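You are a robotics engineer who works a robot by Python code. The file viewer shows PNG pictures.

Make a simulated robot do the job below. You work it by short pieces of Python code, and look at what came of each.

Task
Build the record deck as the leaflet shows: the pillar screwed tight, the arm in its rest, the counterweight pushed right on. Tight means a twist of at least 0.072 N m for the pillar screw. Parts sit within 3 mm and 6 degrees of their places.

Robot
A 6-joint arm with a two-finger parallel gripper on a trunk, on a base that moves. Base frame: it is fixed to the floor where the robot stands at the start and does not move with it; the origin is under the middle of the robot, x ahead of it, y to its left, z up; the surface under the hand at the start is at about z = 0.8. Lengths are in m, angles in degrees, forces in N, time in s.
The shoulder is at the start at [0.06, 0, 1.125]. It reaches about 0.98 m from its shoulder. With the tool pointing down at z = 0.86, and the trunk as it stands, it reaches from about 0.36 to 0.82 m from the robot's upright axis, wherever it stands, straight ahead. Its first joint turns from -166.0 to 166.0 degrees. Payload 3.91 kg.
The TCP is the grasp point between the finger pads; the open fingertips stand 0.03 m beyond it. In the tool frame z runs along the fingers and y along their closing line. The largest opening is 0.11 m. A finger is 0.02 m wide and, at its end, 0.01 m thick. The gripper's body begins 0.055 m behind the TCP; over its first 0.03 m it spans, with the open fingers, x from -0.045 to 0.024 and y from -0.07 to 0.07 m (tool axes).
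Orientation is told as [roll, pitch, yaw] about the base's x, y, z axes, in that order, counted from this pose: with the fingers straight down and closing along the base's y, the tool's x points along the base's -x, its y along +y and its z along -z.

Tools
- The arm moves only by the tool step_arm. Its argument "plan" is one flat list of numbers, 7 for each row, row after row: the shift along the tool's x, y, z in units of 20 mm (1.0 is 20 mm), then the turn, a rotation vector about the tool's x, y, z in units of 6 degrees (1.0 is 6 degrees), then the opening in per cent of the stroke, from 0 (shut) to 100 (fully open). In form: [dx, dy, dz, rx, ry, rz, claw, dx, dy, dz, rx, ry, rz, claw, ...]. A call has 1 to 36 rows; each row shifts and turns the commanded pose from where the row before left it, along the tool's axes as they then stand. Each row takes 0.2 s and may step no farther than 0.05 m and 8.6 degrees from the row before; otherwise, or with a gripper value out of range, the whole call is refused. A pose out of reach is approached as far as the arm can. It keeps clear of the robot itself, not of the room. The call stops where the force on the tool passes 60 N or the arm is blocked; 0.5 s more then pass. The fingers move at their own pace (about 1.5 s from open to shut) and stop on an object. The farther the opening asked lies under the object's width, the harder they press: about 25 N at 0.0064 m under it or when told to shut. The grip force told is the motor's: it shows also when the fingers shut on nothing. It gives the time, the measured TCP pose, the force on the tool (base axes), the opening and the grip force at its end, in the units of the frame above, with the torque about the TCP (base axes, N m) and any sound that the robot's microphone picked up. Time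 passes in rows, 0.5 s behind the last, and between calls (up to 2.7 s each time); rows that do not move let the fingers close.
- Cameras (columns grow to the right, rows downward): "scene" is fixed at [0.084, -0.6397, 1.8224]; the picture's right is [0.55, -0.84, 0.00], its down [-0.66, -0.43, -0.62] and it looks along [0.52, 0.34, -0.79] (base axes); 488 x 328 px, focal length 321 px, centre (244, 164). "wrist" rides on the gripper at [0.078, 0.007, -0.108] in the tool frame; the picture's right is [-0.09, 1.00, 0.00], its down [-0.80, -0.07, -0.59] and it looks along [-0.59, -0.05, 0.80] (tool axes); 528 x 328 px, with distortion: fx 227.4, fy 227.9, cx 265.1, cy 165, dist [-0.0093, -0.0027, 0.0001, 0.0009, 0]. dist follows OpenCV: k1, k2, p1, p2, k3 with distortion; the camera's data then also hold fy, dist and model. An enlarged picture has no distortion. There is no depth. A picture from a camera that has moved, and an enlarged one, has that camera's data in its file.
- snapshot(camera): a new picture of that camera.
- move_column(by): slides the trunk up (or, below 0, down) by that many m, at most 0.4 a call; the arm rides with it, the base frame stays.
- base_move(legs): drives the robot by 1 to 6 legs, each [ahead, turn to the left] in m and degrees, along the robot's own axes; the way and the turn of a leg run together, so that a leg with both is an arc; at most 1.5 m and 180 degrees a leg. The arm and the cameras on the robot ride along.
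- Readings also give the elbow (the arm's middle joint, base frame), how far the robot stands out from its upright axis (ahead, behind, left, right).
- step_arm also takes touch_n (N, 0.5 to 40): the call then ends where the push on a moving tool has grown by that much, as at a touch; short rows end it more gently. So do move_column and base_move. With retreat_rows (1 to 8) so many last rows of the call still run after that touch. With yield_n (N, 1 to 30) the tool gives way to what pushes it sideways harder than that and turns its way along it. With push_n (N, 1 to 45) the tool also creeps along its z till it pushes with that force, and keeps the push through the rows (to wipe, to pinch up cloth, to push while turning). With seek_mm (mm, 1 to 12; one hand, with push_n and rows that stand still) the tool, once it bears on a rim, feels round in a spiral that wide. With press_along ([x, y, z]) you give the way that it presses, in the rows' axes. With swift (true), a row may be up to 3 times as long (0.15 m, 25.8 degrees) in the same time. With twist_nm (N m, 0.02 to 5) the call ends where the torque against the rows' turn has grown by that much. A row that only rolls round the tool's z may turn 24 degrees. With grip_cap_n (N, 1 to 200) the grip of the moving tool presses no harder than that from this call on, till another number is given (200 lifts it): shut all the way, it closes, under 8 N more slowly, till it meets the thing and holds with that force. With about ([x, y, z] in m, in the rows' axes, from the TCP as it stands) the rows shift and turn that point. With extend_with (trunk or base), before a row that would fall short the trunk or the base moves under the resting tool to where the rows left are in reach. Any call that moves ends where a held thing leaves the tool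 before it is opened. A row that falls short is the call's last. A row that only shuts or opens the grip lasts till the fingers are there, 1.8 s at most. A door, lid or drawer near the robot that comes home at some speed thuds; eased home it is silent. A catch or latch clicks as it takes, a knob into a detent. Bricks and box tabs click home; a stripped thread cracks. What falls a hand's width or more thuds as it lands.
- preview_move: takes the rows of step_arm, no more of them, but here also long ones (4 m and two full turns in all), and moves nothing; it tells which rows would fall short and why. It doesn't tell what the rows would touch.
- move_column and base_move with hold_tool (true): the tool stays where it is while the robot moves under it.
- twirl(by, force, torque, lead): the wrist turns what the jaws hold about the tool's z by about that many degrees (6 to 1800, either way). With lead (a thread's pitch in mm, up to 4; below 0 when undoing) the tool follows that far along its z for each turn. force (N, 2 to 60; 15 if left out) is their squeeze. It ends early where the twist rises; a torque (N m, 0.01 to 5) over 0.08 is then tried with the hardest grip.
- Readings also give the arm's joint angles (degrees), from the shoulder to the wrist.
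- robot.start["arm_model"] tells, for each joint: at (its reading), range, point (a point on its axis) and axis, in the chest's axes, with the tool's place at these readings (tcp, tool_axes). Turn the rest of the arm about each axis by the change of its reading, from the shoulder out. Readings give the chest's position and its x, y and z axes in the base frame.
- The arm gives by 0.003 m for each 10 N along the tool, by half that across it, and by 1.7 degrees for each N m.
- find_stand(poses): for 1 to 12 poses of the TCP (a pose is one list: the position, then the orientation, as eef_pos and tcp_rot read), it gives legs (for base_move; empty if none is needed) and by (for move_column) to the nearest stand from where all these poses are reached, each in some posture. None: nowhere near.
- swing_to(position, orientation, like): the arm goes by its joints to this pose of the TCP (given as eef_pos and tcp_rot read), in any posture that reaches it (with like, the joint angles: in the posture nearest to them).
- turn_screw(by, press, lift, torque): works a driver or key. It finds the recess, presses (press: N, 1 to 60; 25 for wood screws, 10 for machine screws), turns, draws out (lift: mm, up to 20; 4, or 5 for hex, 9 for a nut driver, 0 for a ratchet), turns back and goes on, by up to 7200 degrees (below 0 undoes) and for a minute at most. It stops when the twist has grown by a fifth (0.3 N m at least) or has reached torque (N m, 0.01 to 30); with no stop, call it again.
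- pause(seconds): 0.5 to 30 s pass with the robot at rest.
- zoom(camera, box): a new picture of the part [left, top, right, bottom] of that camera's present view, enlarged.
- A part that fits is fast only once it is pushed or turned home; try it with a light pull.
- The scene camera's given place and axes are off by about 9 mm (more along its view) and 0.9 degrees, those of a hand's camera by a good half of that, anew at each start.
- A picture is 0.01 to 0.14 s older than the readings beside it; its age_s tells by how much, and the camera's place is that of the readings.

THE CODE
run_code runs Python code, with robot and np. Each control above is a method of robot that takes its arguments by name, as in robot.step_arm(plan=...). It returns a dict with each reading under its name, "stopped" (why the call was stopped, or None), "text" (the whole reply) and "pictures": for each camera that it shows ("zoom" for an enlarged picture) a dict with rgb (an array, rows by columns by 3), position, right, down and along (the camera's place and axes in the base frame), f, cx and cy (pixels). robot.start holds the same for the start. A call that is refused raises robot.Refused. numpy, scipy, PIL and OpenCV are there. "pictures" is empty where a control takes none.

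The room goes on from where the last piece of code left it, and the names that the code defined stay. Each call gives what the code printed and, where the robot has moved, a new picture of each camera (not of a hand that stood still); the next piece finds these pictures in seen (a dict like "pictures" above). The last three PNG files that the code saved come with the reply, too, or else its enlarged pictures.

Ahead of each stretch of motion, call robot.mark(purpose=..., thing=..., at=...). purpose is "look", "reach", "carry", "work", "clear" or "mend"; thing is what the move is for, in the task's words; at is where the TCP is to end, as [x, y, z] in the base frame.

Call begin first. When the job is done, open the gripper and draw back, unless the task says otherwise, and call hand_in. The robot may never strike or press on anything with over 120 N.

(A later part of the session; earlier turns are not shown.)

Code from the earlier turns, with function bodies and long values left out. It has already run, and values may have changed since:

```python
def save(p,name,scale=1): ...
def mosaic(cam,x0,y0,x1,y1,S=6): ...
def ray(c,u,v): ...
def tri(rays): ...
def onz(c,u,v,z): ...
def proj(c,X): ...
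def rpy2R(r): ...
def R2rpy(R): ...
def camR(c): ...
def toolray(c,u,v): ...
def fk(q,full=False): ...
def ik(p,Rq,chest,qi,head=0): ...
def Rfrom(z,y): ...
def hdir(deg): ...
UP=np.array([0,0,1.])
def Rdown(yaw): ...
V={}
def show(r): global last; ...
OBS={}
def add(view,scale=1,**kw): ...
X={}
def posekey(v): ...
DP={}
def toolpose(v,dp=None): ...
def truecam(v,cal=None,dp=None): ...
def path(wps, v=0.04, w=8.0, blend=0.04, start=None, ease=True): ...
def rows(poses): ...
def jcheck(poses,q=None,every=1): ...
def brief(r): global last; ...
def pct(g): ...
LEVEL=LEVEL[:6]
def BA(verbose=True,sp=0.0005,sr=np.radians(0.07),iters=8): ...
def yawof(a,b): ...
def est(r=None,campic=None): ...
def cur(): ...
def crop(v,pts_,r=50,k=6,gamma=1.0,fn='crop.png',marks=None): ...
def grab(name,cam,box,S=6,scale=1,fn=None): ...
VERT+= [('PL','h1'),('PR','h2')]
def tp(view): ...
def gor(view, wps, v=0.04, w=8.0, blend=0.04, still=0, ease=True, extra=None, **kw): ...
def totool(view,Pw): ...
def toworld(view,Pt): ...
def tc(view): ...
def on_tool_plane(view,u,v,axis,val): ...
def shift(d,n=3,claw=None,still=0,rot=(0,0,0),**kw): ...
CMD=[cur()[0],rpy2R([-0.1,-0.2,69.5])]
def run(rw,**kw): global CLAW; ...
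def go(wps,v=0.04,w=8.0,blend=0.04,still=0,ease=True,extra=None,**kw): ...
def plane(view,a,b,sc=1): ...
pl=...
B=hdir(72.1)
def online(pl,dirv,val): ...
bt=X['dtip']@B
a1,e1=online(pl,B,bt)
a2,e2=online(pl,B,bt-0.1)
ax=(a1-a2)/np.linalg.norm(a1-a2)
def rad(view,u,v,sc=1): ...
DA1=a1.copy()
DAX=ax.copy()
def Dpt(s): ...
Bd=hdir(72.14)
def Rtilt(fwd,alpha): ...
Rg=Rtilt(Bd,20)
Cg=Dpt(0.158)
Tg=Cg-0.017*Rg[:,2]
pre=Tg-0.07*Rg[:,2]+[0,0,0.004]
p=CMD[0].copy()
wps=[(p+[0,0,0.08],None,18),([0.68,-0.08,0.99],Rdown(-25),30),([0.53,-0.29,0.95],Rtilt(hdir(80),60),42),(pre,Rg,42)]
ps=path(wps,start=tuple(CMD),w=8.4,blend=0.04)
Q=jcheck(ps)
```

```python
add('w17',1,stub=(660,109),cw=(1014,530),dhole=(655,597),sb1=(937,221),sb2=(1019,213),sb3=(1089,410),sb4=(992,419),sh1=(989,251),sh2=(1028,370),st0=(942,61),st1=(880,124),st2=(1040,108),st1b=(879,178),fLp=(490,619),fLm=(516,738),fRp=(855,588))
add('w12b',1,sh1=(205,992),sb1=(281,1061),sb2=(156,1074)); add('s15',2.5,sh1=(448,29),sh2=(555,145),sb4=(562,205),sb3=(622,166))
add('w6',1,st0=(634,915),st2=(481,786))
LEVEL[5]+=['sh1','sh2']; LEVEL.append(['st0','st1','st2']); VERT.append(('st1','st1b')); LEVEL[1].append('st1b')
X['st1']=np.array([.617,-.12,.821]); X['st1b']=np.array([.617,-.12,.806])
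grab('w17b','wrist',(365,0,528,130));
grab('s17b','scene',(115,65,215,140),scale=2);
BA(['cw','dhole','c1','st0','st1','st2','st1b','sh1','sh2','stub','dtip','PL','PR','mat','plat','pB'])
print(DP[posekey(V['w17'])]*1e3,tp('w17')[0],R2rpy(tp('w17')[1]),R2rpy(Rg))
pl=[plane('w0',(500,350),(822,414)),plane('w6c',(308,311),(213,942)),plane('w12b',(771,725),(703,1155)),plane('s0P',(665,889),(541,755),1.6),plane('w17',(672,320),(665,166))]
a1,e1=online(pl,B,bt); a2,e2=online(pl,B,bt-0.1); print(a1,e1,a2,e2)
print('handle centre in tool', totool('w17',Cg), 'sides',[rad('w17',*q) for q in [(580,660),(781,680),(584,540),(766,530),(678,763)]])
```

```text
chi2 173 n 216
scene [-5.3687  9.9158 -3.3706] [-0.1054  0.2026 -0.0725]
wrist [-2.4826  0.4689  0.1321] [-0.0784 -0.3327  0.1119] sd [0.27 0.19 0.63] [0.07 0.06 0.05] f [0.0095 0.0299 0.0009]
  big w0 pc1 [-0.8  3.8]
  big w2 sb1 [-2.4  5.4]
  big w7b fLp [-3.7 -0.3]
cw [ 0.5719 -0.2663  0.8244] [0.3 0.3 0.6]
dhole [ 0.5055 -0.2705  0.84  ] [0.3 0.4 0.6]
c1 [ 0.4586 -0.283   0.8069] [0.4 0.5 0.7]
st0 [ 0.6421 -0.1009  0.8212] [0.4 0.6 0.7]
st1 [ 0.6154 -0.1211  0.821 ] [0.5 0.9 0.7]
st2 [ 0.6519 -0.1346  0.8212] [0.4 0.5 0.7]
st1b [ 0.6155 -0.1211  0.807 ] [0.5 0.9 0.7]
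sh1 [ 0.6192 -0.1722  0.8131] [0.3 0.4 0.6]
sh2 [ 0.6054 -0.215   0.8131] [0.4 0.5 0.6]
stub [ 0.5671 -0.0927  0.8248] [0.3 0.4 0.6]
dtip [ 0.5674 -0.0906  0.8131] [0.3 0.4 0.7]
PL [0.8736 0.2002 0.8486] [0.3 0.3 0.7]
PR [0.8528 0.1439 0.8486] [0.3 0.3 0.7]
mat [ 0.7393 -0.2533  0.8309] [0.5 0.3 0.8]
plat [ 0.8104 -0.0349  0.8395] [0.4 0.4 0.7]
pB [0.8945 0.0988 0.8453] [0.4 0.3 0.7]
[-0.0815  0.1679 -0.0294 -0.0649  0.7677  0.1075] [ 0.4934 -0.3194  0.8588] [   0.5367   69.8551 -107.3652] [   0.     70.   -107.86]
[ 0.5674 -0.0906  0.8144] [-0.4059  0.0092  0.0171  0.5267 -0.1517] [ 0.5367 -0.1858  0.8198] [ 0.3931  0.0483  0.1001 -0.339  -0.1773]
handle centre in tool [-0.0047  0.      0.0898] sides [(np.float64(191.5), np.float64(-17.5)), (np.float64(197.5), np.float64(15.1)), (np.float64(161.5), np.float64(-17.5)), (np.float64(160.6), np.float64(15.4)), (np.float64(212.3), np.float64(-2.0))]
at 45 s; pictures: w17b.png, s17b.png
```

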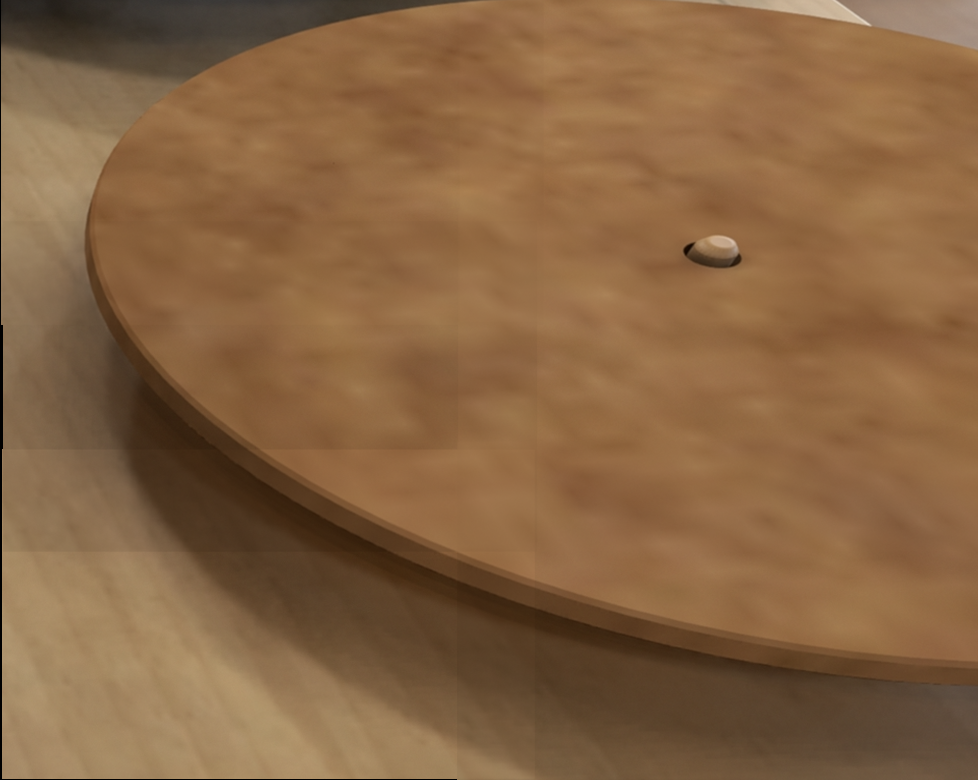

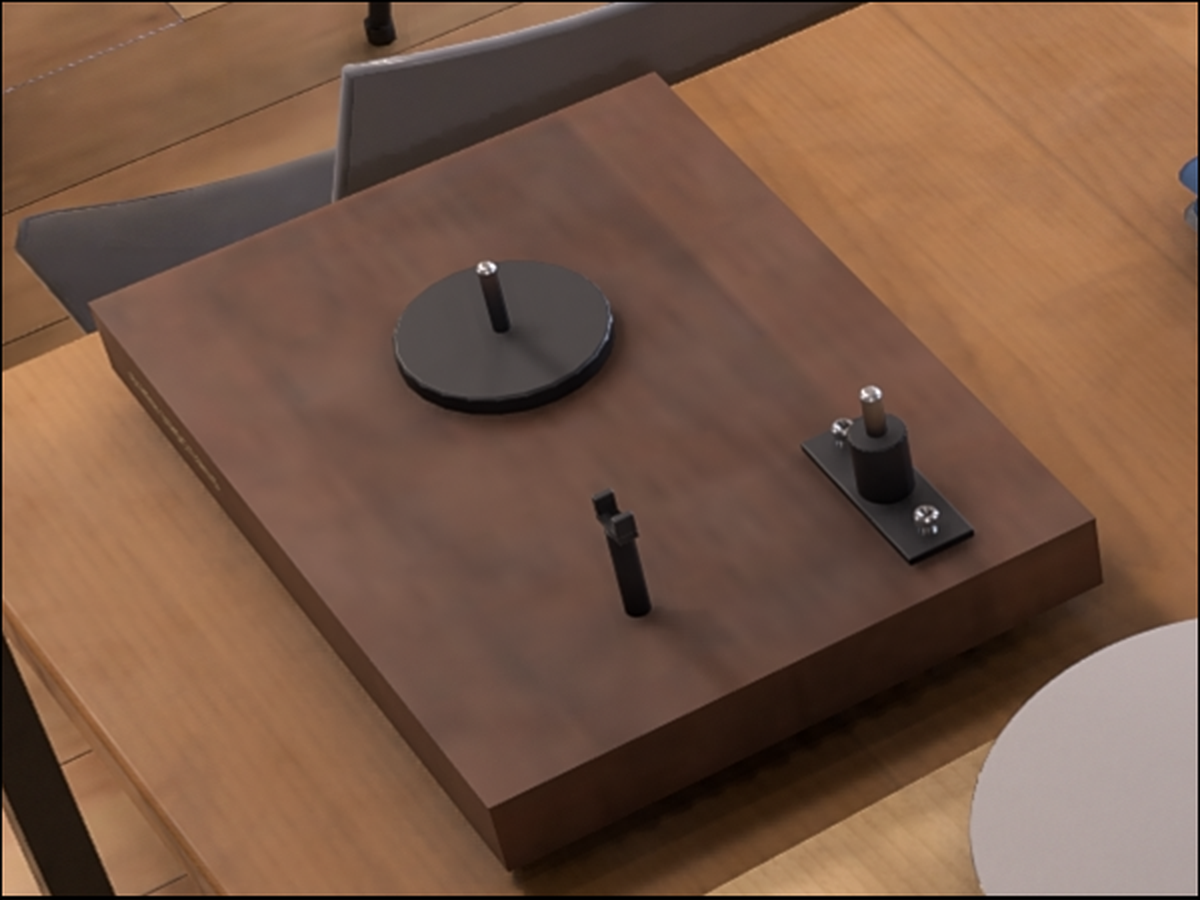

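```python
add('w17b',1,mat=(713,254))
DA1=a1.copy(); DAX=(a1-a2)/np.linalg.norm(a1-a2); a1=DA1; ax=DAX
rw=[[-0.0050/8/.02,-0.0003/8/.02,0.073/8/.02,0,0,0,42]]*8
r=run(rw,touch_n=5)
if not r['stopped']:
    r=run([[0]*6+[0]],grip_cap_n=8)
grab('w18','wrist',(170,0,370,200),S=5);
grab('s18','scene',(185,175,285,260),scale=1.8);
```

```text
time_s: 48.8 | eef_pos: [0.5131, -0.2545, 0.8297] | tcp_rot: [0.6, 69.8, -107.2] | wrist_force: [-0.3, -0.8, -0.1] | ft_torque: [0.0, -0.02, 0.01] | finger_gap: 0.0461 | grip_force: 0.0 | joint angles: [66.1, 65.1, 0.0, 104.9, 39.9, 77.3, 6.5] | joints allow a turn about the tool's z of: [160.0, -180.0]
   meas-cmd mm [-0.5 -0.2  1.8] deg [-0.26 -0.14  0.06]
time_s: 50.3 | eef_pos: [0.5131, -0.2547, 0.8297] | tcp_rot: [0.3, 70.0, -107.7] | wrist_force: [0.5, -0.4, -0.1] | mean force: [-0.22, 0.04, 0.13] | ft_torque: [0.02, 0.02, -0.02] | finger_gap: 0.0332 | grip_force: 7.1 | joint angles: [66.1, 65.3, 0.0, 104.8, 39.9, 77.5, 6.7] | joints allow a turn about the tool's z of: [160.0, -180.0]
   meas-cmd mm [-0.3  0.1  0.9] deg [ 0.07 -0.01 -0.08]
at 50 s; pictures: scene, wrist, w18.png, s18.png
```

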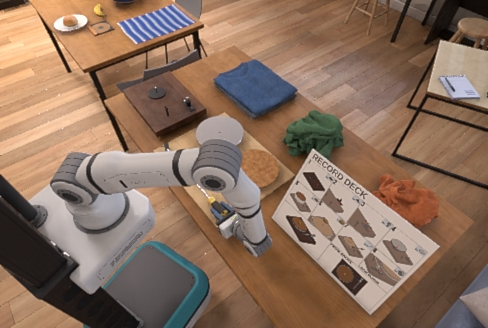

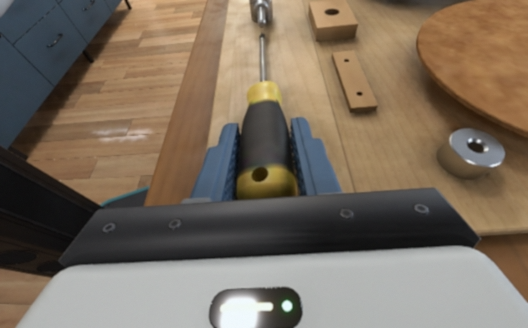

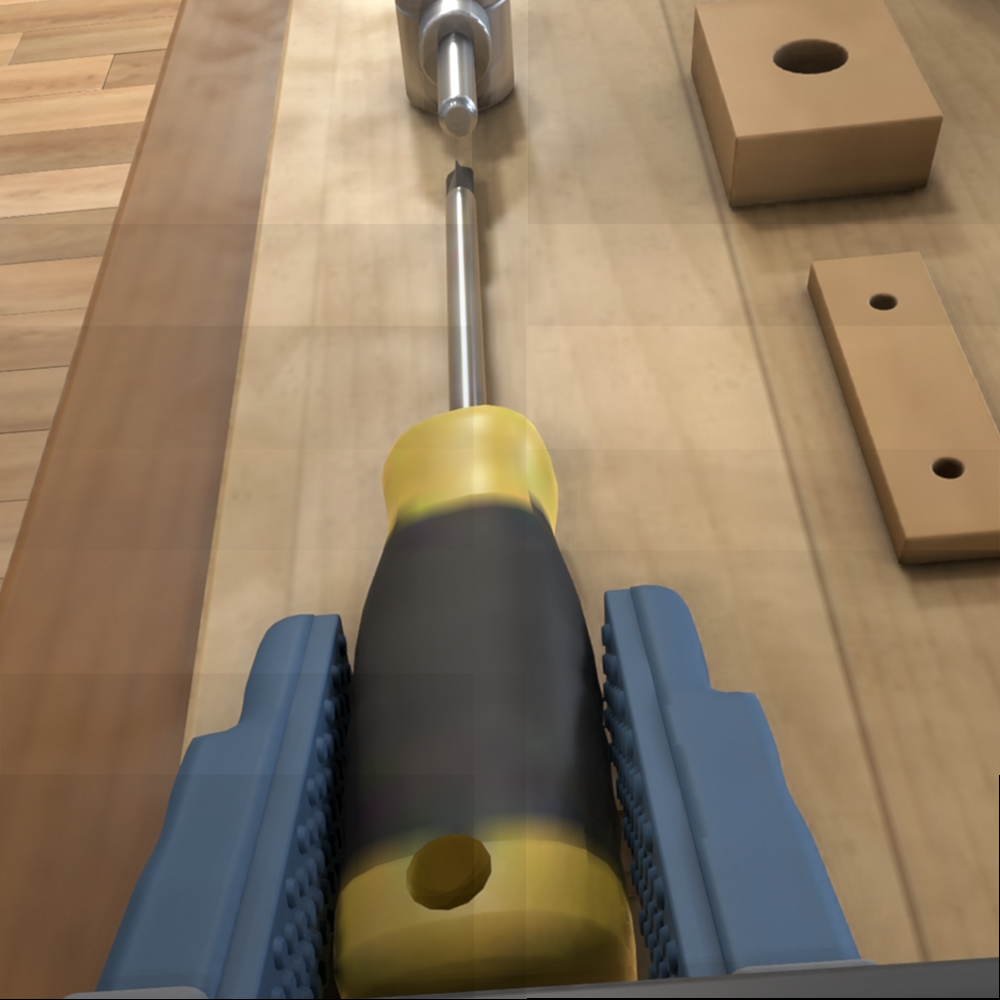

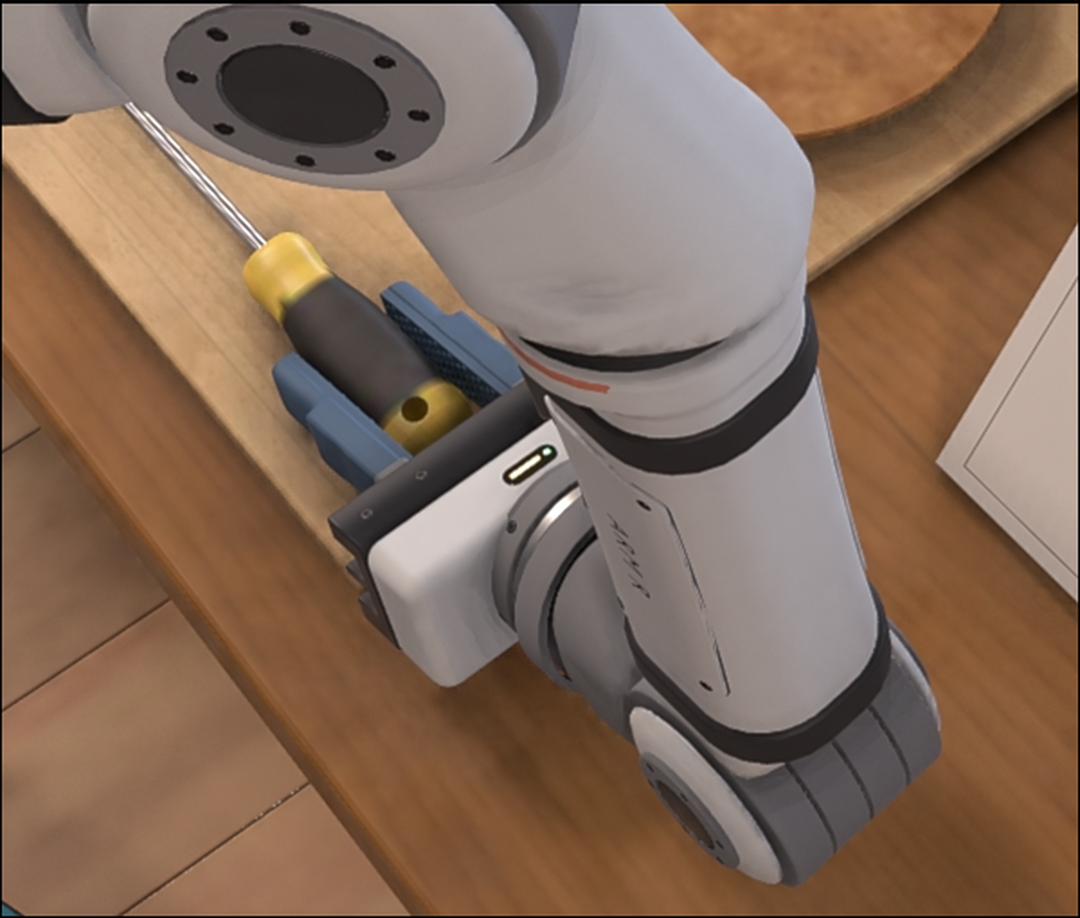

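```python
add('w18',1,stub=(458,118),st0=(810,57),st1=(737,139),st2=(942,116),st1b=(733,207),sh1=(883,301),sh2=(948,468),sb1=(812,264),sb2=(920,252),sb4=(905,540))
BA(['st0','st1','st2'])
T0=totool('w18',DA1+[0,0,-0.0004]); print('tip in tool',T0,'axis',tp('w18')[1].T@DAX, 'proj',proj(tc('w18'),DA1))
GRASP_D=tp('w18')
def pathoff(wps,off,start=None,**kw):
    p,Rq=start or CMD; off=np.array(off,float)
    ps=path(wps,start=(p+Rq@off,Rq),**kw)
    return [(a-b@off,b,c) for a,b,c in ps]
face=(X['st1']+X['st2'])/2; face[2]=0.8125
tip0=CMD[0]+CMD[1]@T0
tA=face-Bd*0.008
wps=[(tip0-Bd*0.016+[0,0,0.003],Rtilt(Bd,20.5),0),(tip0-Bd*0.028+[0,0,0.035],Rtilt(Bd,34),0),(tA+[0,0,0.035],Rtilt(Bd,82),0),(tA,Rtilt(Bd,90),0)]
ps=pathoff(wps,T0,v=0.015,w=7,blend=0.008); print(len(ps)); Q=jcheck(ps)
for a,b,c in ps: print(a,a+b@T0,round(np.degrees(np.arcsin(-b[2,2])),1))
```

```text
chi2 188 n 227
scene [-5.6452 10.0484 -3.2038] [-0.101   0.2151 -0.0793]
wrist [-2.4066  0.548   0.0237] [-0.0976 -0.3555  0.1083] sd [0.27 0.17 0.54] [0.06 0.05 0.05] f [0.0095 0.0298 0.0009]
  big w0 pc1 [-0.8  3.8]
  big w2 sb1 [-2.6  5.6]
  big w7b fLp [-3.9 -0.3]
st0 [ 0.642  -0.1011  0.8216] [0.4 0.5 0.6]
st1 [ 0.6149 -0.1221  0.8213] [0.4 0.7 0.6]
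st2 [ 0.6518 -0.1349  0.8215] [0.4 0.4 0.6]
tip in tool [0.0444 0.0006 0.1684] axis [ 0.2904 -0.0007  0.9569] proj [461.1294 163.2079]
16
q min [ 26.4  19.1 103.9  -0.   30.5   6.6   0. ] max [ 66.9  65.3 128.6  39.9  78.   81.4   0. ] maxstep [ 5.9  6.9  4.1  7.2  5.  11.6  0. ] end [ 26.4  20.9 128.6  -0.   30.5  81.4   0. ]
[ 0.5136 -0.2553  0.8293] [ 0.5674 -0.0904  0.8132] 20.1
[ 0.5122 -0.2597  0.8306] [ 0.566  -0.0949  0.8141] 20.2
[ 0.5096 -0.2679  0.8354] [ 0.5633 -0.1032  0.8168] 20.9
[ 0.5081 -0.2725  0.8606] [ 0.5612 -0.1099  0.8281] 25.5
[ 0.5078 -0.2735  0.891 ] [ 0.5596 -0.1147  0.8417] 31.2
[ 0.5142 -0.2711  0.9155] [ 0.5641 -0.1184  0.8482] 37.5
[ 0.5271 -0.2652  0.9338] [ 0.5742 -0.1211  0.8481] 44.3
[ 0.5407 -0.2573  0.951 ] [ 0.5844 -0.1238  0.848 ] 51.0
[ 0.5549 -0.2475  0.9667] [ 0.5945 -0.1265  0.8479] 57.8
[ 0.5696 -0.2361  0.9807] [ 0.6047 -0.1292  0.8478] 64.5
[ 0.5848 -0.2231  0.993 ] [ 0.6148 -0.1319  0.8477] 71.3
[ 0.6004 -0.2089  1.0032] [ 0.625  -0.1345  0.8476] 78.1
[ 0.6107 -0.1964  1.0035] [ 0.6308 -0.1361  0.8414] 83.3
[ 0.6137 -0.1874  0.9926] [ 0.6309 -0.1361  0.827 ] 86.7
[ 0.6157 -0.1812  0.9849] [ 0.6309 -0.1361  0.8173] 88.9
[ 0.6167 -0.1782  0.9809] [ 0.6309 -0.1361  0.8125] 90.0
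at 50 s; pictures: none, as the robot has not moved
```

```python
robot.mark(purpose='carry',thing='screwdriver',at=ps[-1][0].tolist())
r=run(rows(ps)+[[0]*7])
grab('w19','wrist',(190,0,340,200),S=6);
grab('s19','scene',(170,110,260,205),scale=2);
```

```text
time_s: 53.7 | eef_pos: [0.6189, -0.1797, 0.9809] | tcp_rot: [-0.2, 0.0, -108.0] | wrist_force: [0.0, 0.0, -0.2] | ft_torque: [0.02, -0.01, 0.0] | finger_gap: 0.0332 | grip_force: 7.6 | joint angles: [26.5, 21.0, 0.0, 128.3, -0.1, 30.7, 81.5] | joints allow a turn about the tool's z of: [90.0, -250.0]
   meas-cmd mm [ 1.9 -1.1  0.1] deg [ 0.01  0.11 -0.1 ]
at 54 s; pictures: scene, wrist, w19.png, s19.png
```

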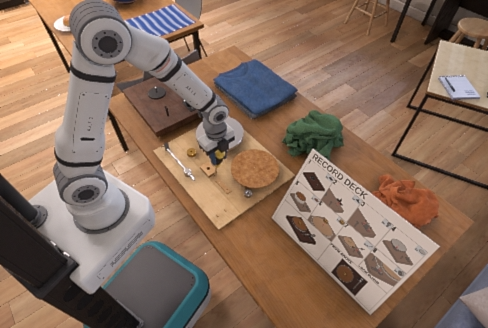

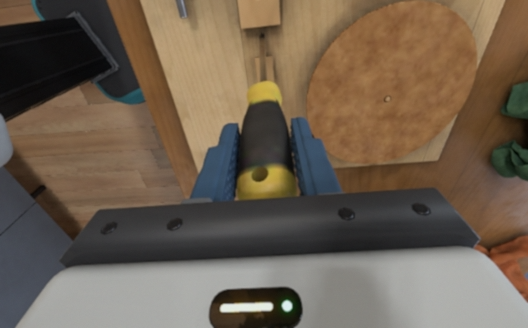

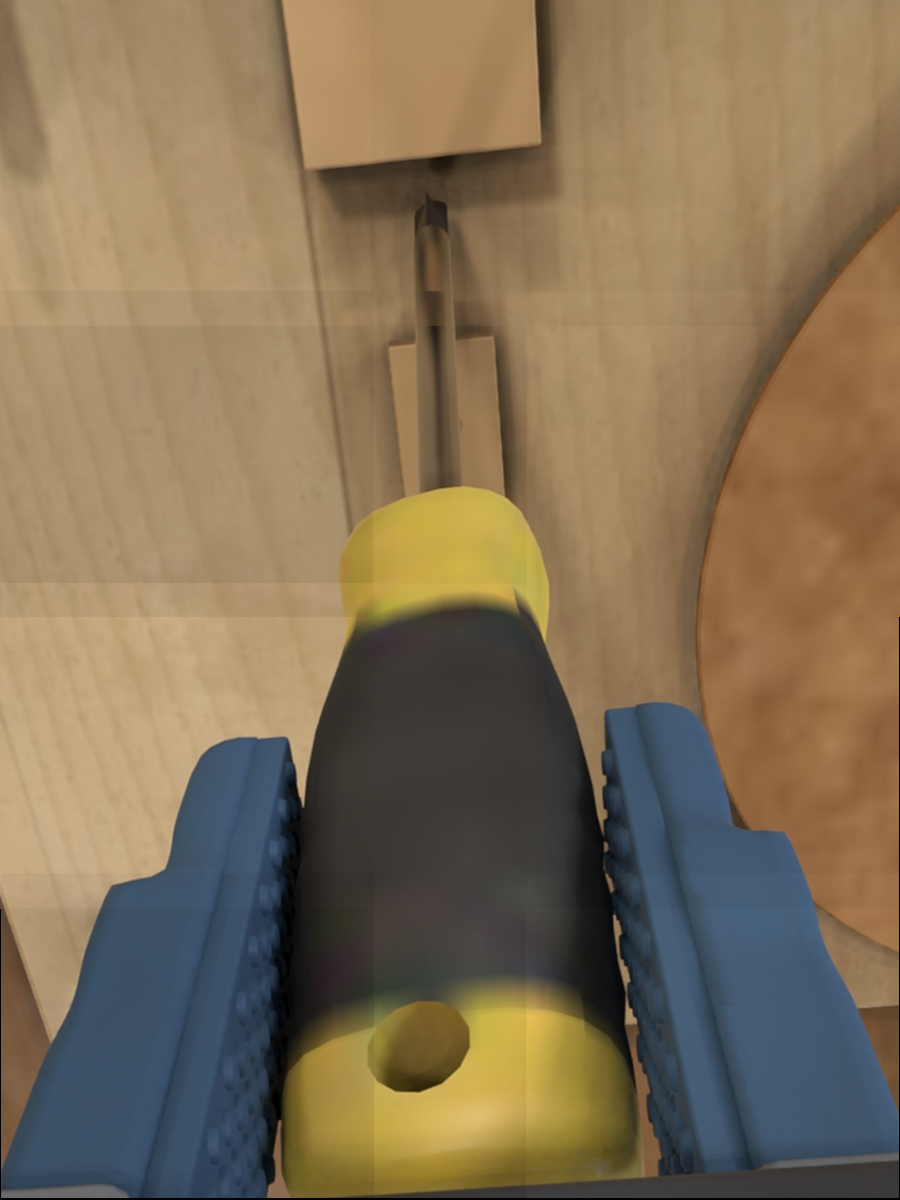

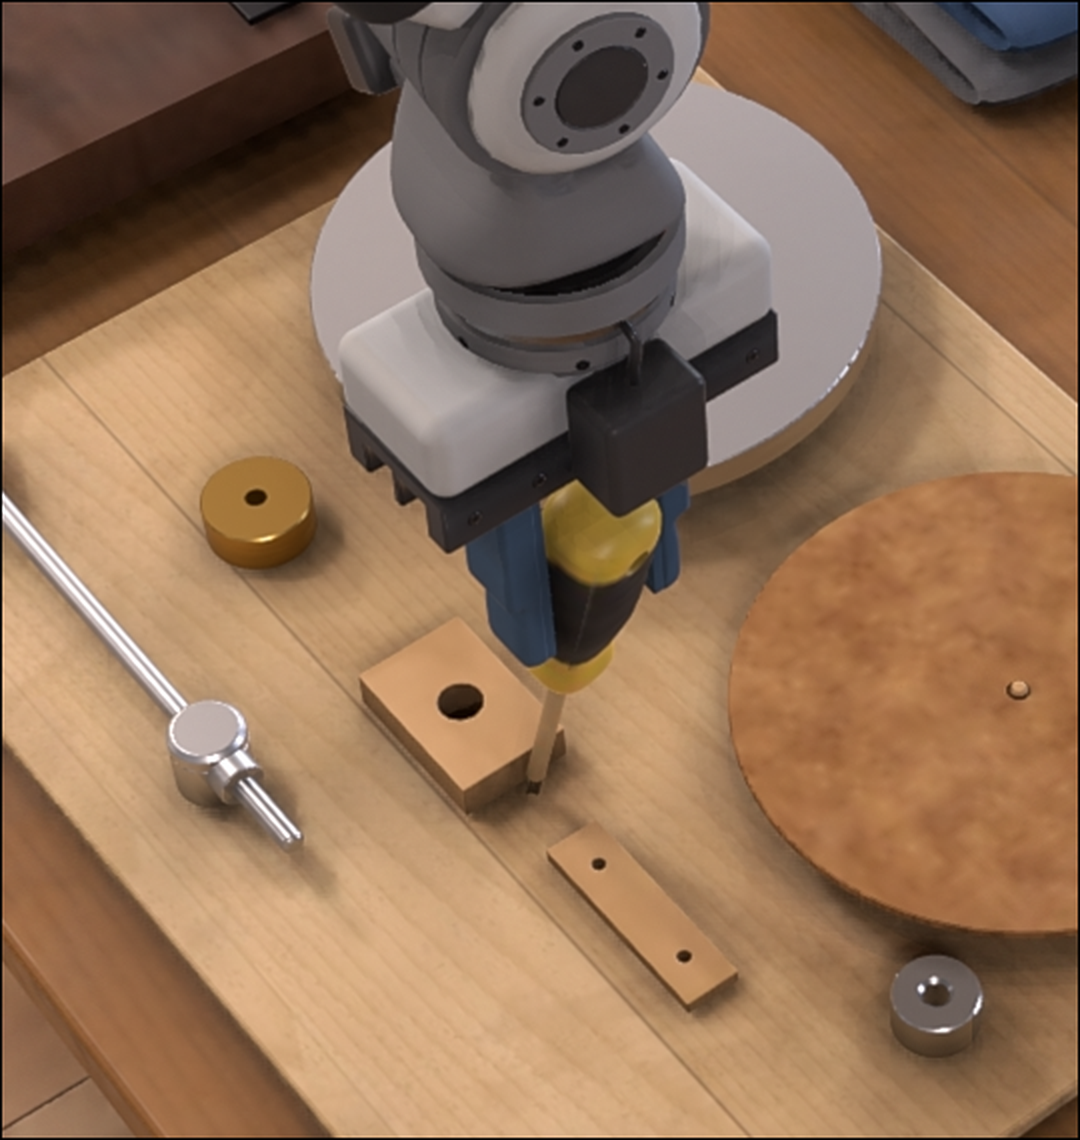

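```python
add('w19',1,st1=(306,168),st2=(541,144),sb1=(389,347),sb2=(494,336))
add('s19',2,st1=(465,795),st1b=(468,814),st0=(460,701),sh1=(598,863),sh2=(684,956),tA=(533,795))
del OBS[('s19','tA')]
BA(['st1','st2'])
f1=totool('w19',X['st1']); f2=totool('w19',X['st2']); print('face in tool',f1,f2)
xf=(f1[0]+f2[0])/2; trav=xf-0.003-0.001; print(trav)
xs=np.linspace(0,trav,9); zs=[]
for x_ in xs:
    dx=min(0.047,xf-0.001-x_+0.003); zs.append(np.sqrt(0.167**2-dx**2)-np.sqrt(0.167**2-0.047**2))
rw=[[(xs[i+1]-xs[i])/.02,0,-(zs[i+1]-zs[i])/.02,0,0,0,0] for i in range(8)]
robot.mark(purpose='work',thing='screwdriver',at=(CMD[0]+Bd*trav+[0,0,zs[-1]]).tolist())
r=run(rw,touch_n=7)
grab('w20','wrist',(190,0,340,200),S=6);
grab('s20','scene',(170,110,260,205),scale=2);
```

```text
chi2 204 n 236
scene [-5.669   9.9307 -2.9646] [-0.0975  0.2159 -0.1002]
wrist [-2.3226  0.5659 -0.149 ] [-0.1087 -0.3639  0.084 ] sd [0.26 0.17 0.51] [0.06 0.05 0.05] f [0.0095 0.0297 0.0009]
  big w0 pc1 [-0.7  3.8]
  big w2 sb1 [-3.1  5.7]
  big w7b fLp [-3.8 -0.3]
st1 [ 0.6144 -0.1232  0.8217] [0.3 0.3 0.5]
st2 [ 0.6517 -0.1353  0.8219] [0.3 0.3 0.5]
face in tool [ 0.0518 -0.0201  0.1592] [0.0518 0.0192 0.1589]
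0.04780751818375786
time_s: 56.3 | eef_pos: [0.6324, -0.1331, 0.9869] | tcp_rot: [0.1, 0.1, -107.9] | wrist_force: [0.1, -1.3, -2.0] | ft_torque: [-0.01, 0.01, 0.0] | finger_gap: 0.032 | grip_force: 7.3 | joint angles: [19.7, 19.7, 0.0, 129.0, 0.2, 31.1, 88.1] | joints allow a turn about the tool's z of: [80.0, -260.0]
   meas-cmd mm [ 0.5 -0.1 -0.4] deg [ 0.05 -0.2  -0.06]
at 56 s; pictures: scene, wrist, w20.png, s20.png
```

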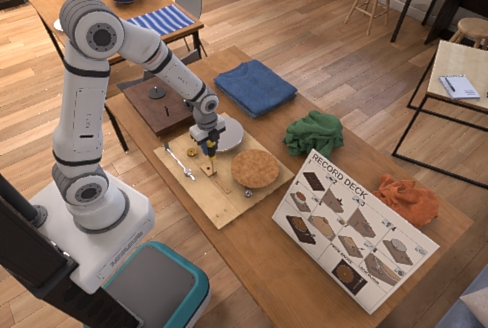

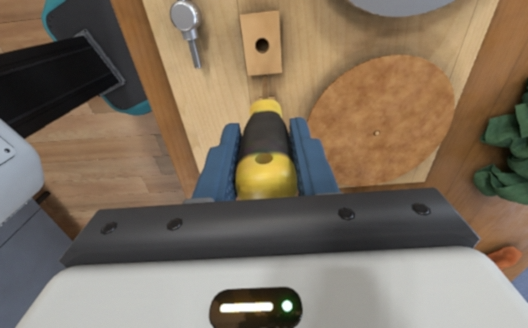

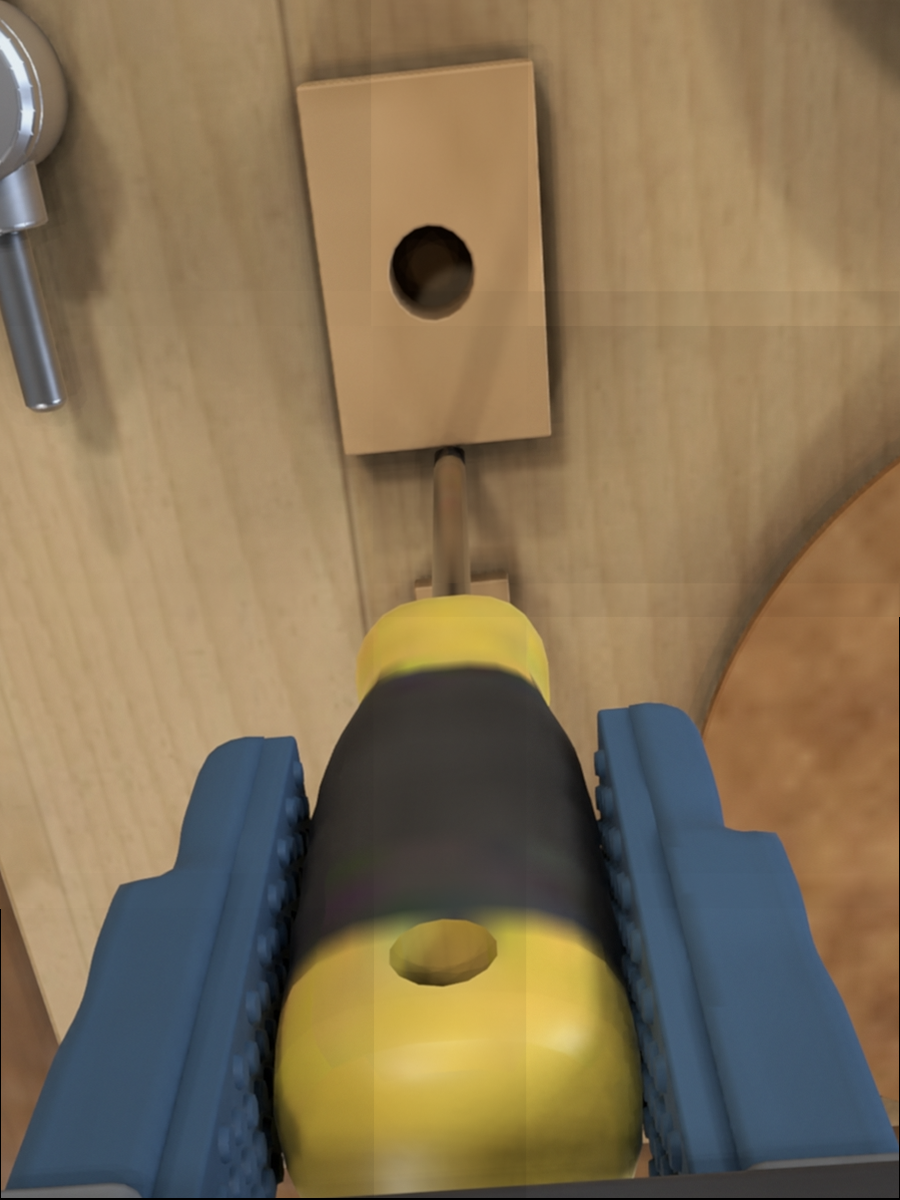

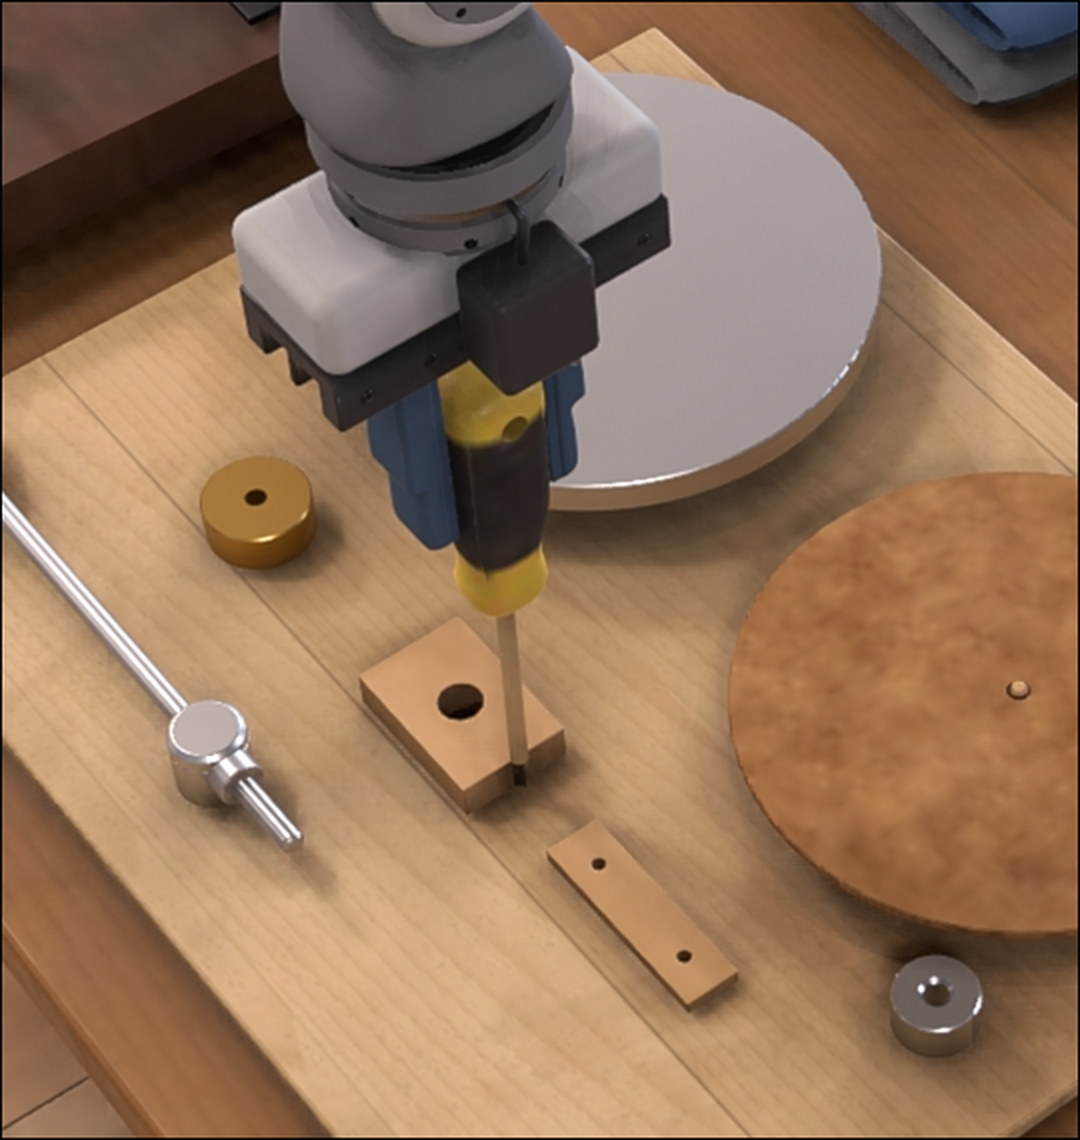

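```python
add('w20',1,st1=(346,455),st2=(551,435),st0=(432,272)); add('s20',2,st2=(564,730))
BA([])
def shaftline(wv,wa,wb,sv,sa,sb,ss=2,ws=1):
    p,Rq=tp(wv); pl=[plane(wv,wa,wb,ws),plane(sv,sa,sb,ss)]; out=[]
    for z in (0.0,0.08,0.175):
        x,_=online(pl,Rq[:,2],Rq[:,2]@p+z); out.append(Rq.T@(x-p))
    return np.array(out)
print(shaftline('w20',(449,460),(452,595),'s20',(506,617),(519,762)))
print('face',totool('w20',X['st1']),totool('w20',X['st2']))
marks=[proj(tc('s20'),toworld('w20',[0,0,z])) for z in np.arange(0.0,0.181,0.01)]
crop('s20',[(256,330)],r=80,k=6,marks=marks,fn='c1.png')
marks=[proj(tc('w20'),toworld('w20',[0,0,z])) for z in (0.08,0.1,0.12,0.14,0.165,0.175)]
crop('w20',[(450,520)],r=110,k=4,marks=marks,fn='c2.png')
print('hole',on_tool_plane('w20',443,952,0,0.0165), 'old',on_tool_plane('w19',419,1046,0,0.008))
```

```text
chi2 208 n 240
scene [-5.6957 10.0185 -2.8715] [-0.0987  0.2211 -0.1071]
wrist [-2.2997  0.5712 -0.1489] [-0.1167 -0.3678  0.0802] sd [0.25 0.17 0.5 ] [0.06 0.05 0.05] f [0.0095 0.0297 0.0009]
  big w0 pc1 [-0.7  3.8]
  big w2 sb1 [-3.2  5.7]
  big w7b fLp [-3.7 -0.3]
[[-0.0034  0.0004 -0.    ]
 [-0.0016 -0.0002  0.08  ]
 [ 0.0007 -0.0009  0.175 ]]
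face [ 0.0034 -0.0205  0.1652] [0.0034 0.0189 0.1652]
hole [ 0.0165  0.0008 -0.024 ] old [ 0.008  -0.002  -0.0245]
at 56 s; pictures: c1.png, c2.png
```

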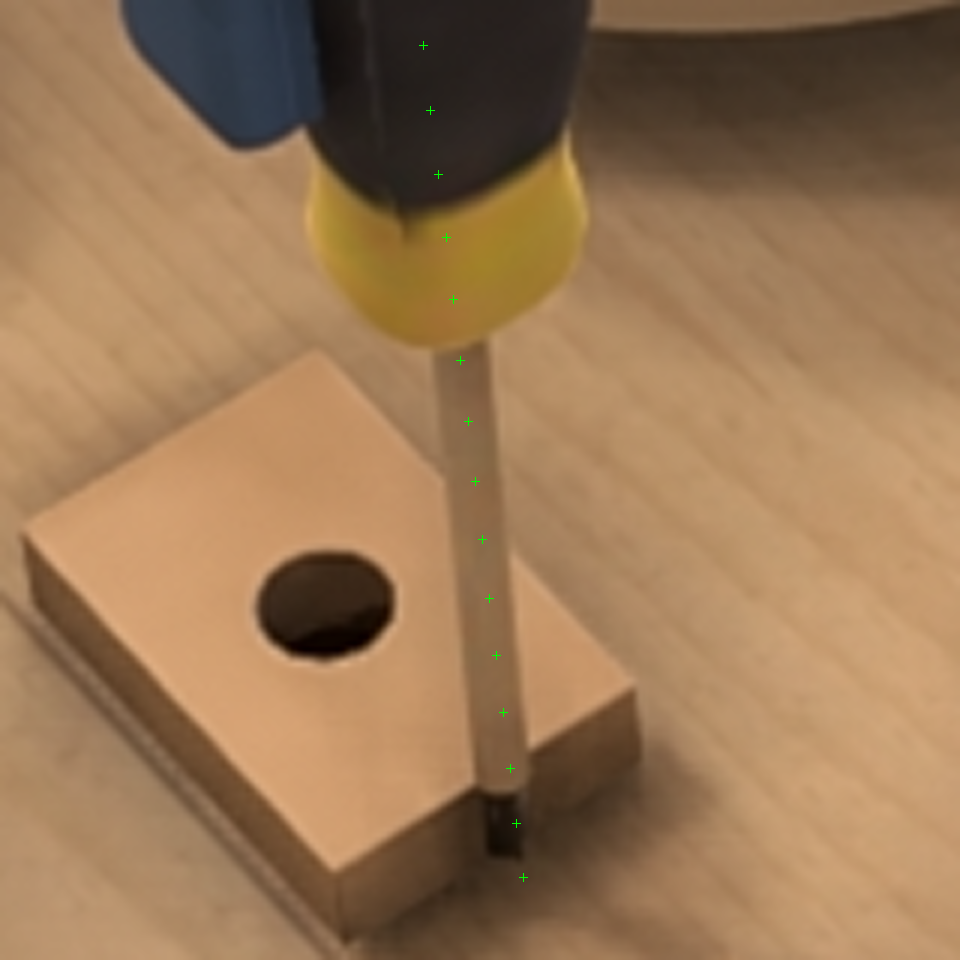

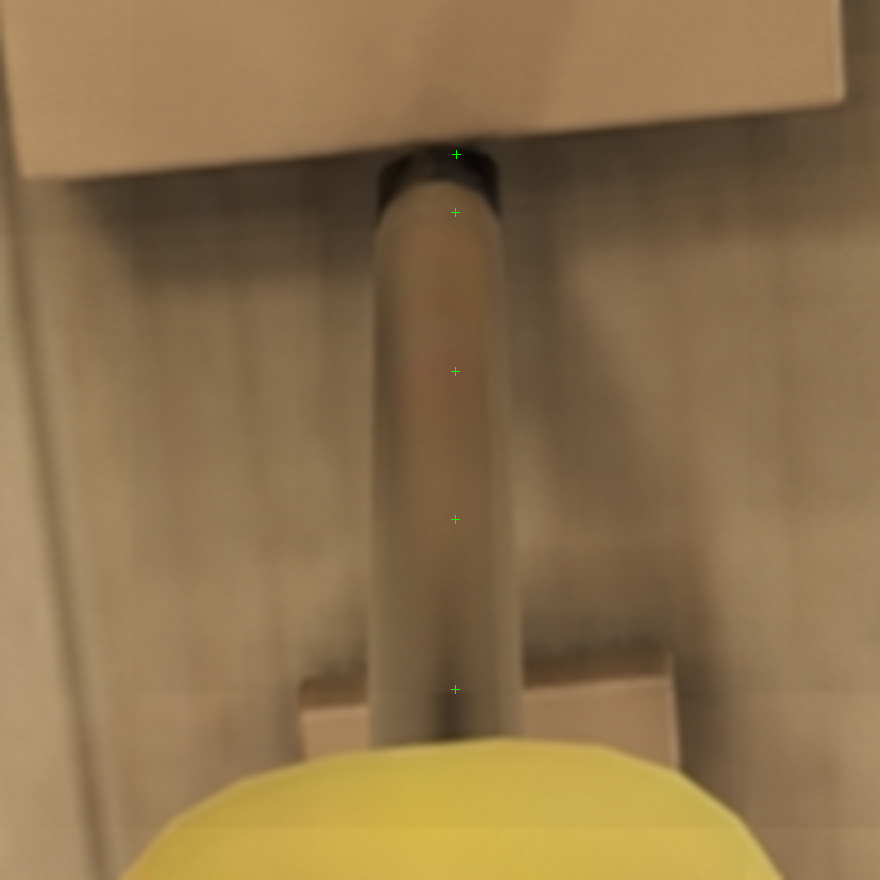

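```python
r=run([[0]*7],grip_cap_n=200)
TIP=np.array([0.0006,-0.0009,0.175])
tip0=CMD[0]+CMD[1]@TIP
tR=np.array([X['PR'][0],X['PR'][1],0.8645])
wps=[(tip0-Bd*0.006+[0,0,0.02],None,0),(tip0-Bd*0.002+[0,0,0.075],Rdown(-100),0),(tR+[0,0,0.035],Rdown(-20),0),(tR,None,0)]
ps=pathoff(wps,TIP,v=0.035,w=8,blend=0.03); print(len(ps))
robot.mark(purpose='carry',thing='screwdriver',at=ps[-1][0].tolist())
r=run(rows(ps)+[[0]*7]*2)
grab('w21','wrist',(221,45,309,125),S=6,scale=2);
grab('s21','scene',(150,60,231,125),scale=2.5);
```

```text
time_s: 56.9 | eef_pos: [0.6326, -0.1331, 0.9866] | tcp_rot: [0.1, 0.1, -108.0] | wrist_force: [0.1, 0.6, -1.2] | mean force: [-0.05, -0.24, -0.84] | ft_torque: [-0.01, 0.03, -0.01] | finger_gap: 0.0317 | grip_force: 24.5 | joint angles: [19.7, 19.8, 0.0, 129.0, 0.2, 31.1, 88.1] | joints allow a turn about the tool's z of: [80.0, -260.0]
   meas-cmd mm [ 0.3  0.  -0.8] deg [ 0.05 -0.11 -0.09]
17
time_s: 60.5 | eef_pos: [0.8527, 0.1455, 1.0393] | tcp_rot: [-0.1, 0.1, -20.0] | wrist_force: [0.0, -0.6, -0.8] | mean force: [0.31, 0.06, -1.11] | ft_torque: [0.03, 0.01, -0.01] | finger_gap: 0.0317 | grip_force: 24.8 | joint angles: [-13.7, 38.7, 0.0, 84.3, 0.0, 57.2, 33.8] | joints allow a turn about the tool's z of: [130.0, -200.0]
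   meas-cmd mm [-0.9  0.5 -0.4] deg [-0.05  0.17 -0.05]
at 61 s; pictures: scene, wrist, w21.png, s21.png
```

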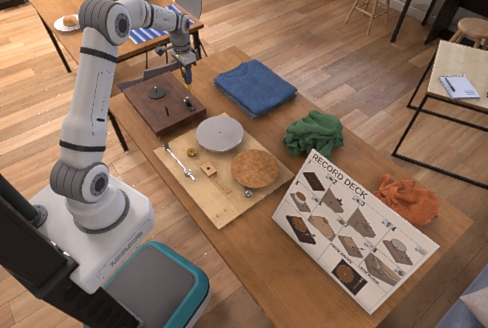

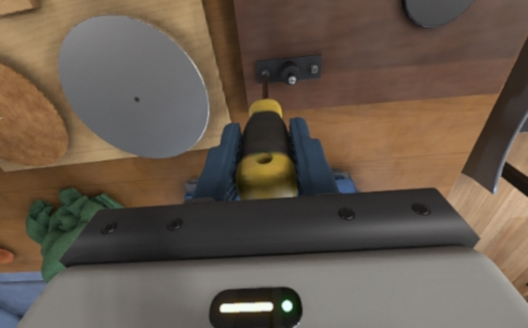

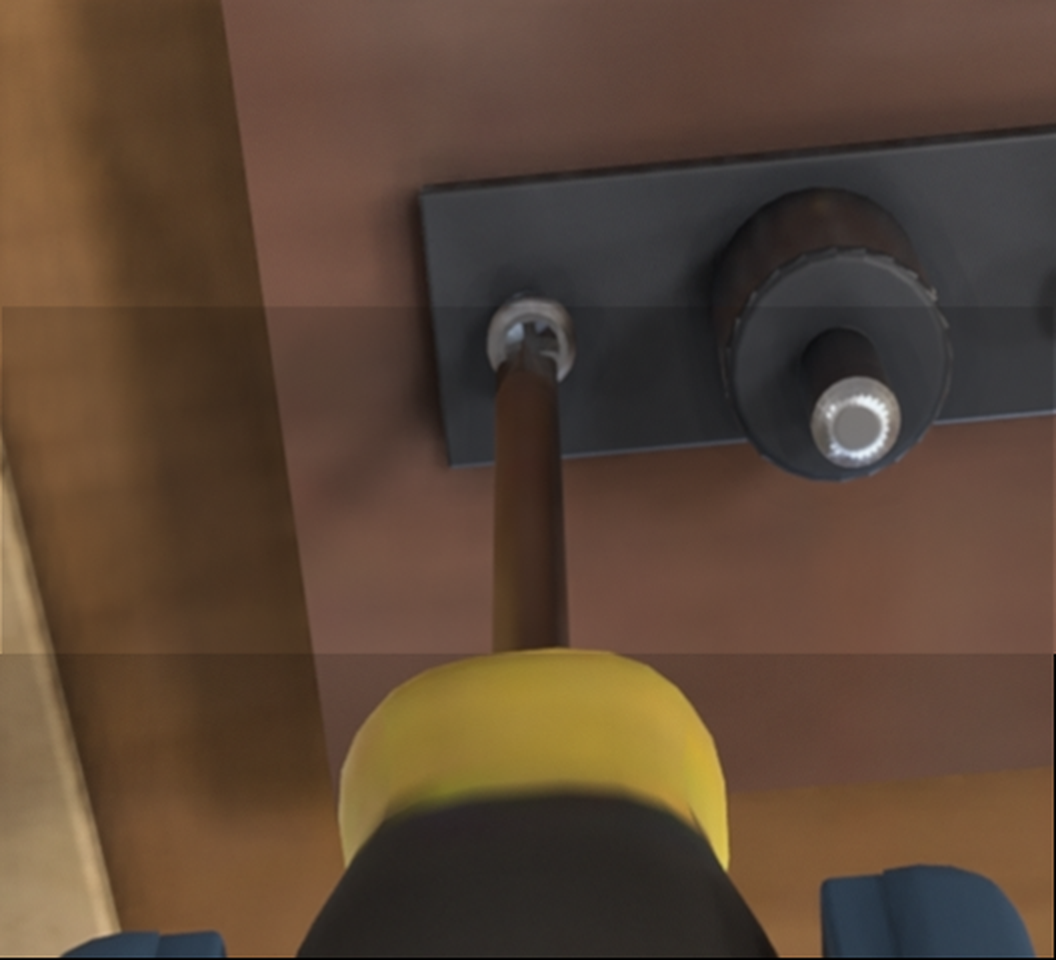

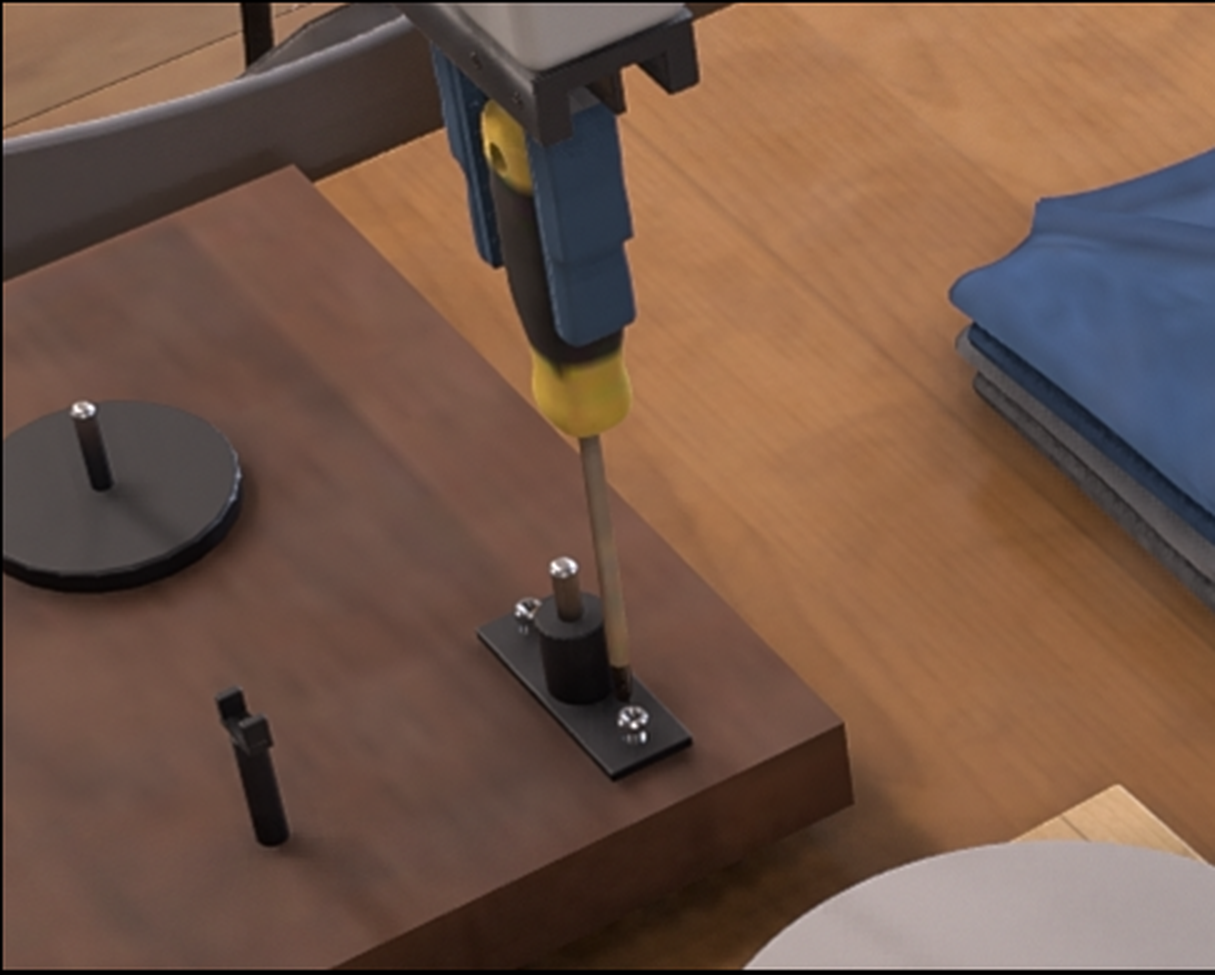

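```python
add('w21',2,Ppin=(856,424),P2=(421,193),P3=(450,467))
grab('w21b','wrist',(50,40,230,170),S=6)
grab('w21c','wrist',(385,0,528,200),S=6)
BA(['PR','Ppin'])
print(shaftline('w21',(526,385),(531,648),'s21',(589,440),(620,662),ss=2.5,ws=2))
hw=onz(tc('w21'),532/2,346/2,0.8567); print('head',hw,totool('w21',hw),totool('w21',X['PR']), onz(tc('s21'),632/2.5,717/2.5,0.8567))
marks=[proj(tc('s21'),toworld('w21',[0,0,z])) for z in (0.155,0.165,0.175,0.183)]
crop('s21',[(250,275)],r=35,k=12,marks=marks,fn='c1.png')
```

```text
chi2 208 n 243
scene [-5.6658 10.0211 -2.8692] [-0.0997  0.2202 -0.109 ]
wrist [-2.3052  0.5747 -0.1386] [-0.1172 -0.3681  0.0786] sd [0.25 0.17 0.5 ] [0.06 0.05 0.05] f [0.0095 0.0297 0.0009]
  big w0 pc1 [-0.7  3.8]
  big w2 sb1 [-3.2  5.7]
  big w7b fLp [-3.7 -0.3]
PR [0.8528 0.1438 0.849 ] [0.3 0.2 0.6]
Ppin [0.863  0.1718 0.894 ] [0.3 0.2 0.6]
[[-0.0031  0.0003 -0.    ]
 [-0.0014 -0.0003  0.08  ]
 [ 0.0006 -0.0009  0.175 ]]
head [0.853  0.144  0.8567] [-0.0009 -0.0004  0.1824] [-0.0007 -0.0007  0.1901] [0.853  0.144  0.8567]
at 61 s; pictures: w21b.png, w21c.png, c1.png
```

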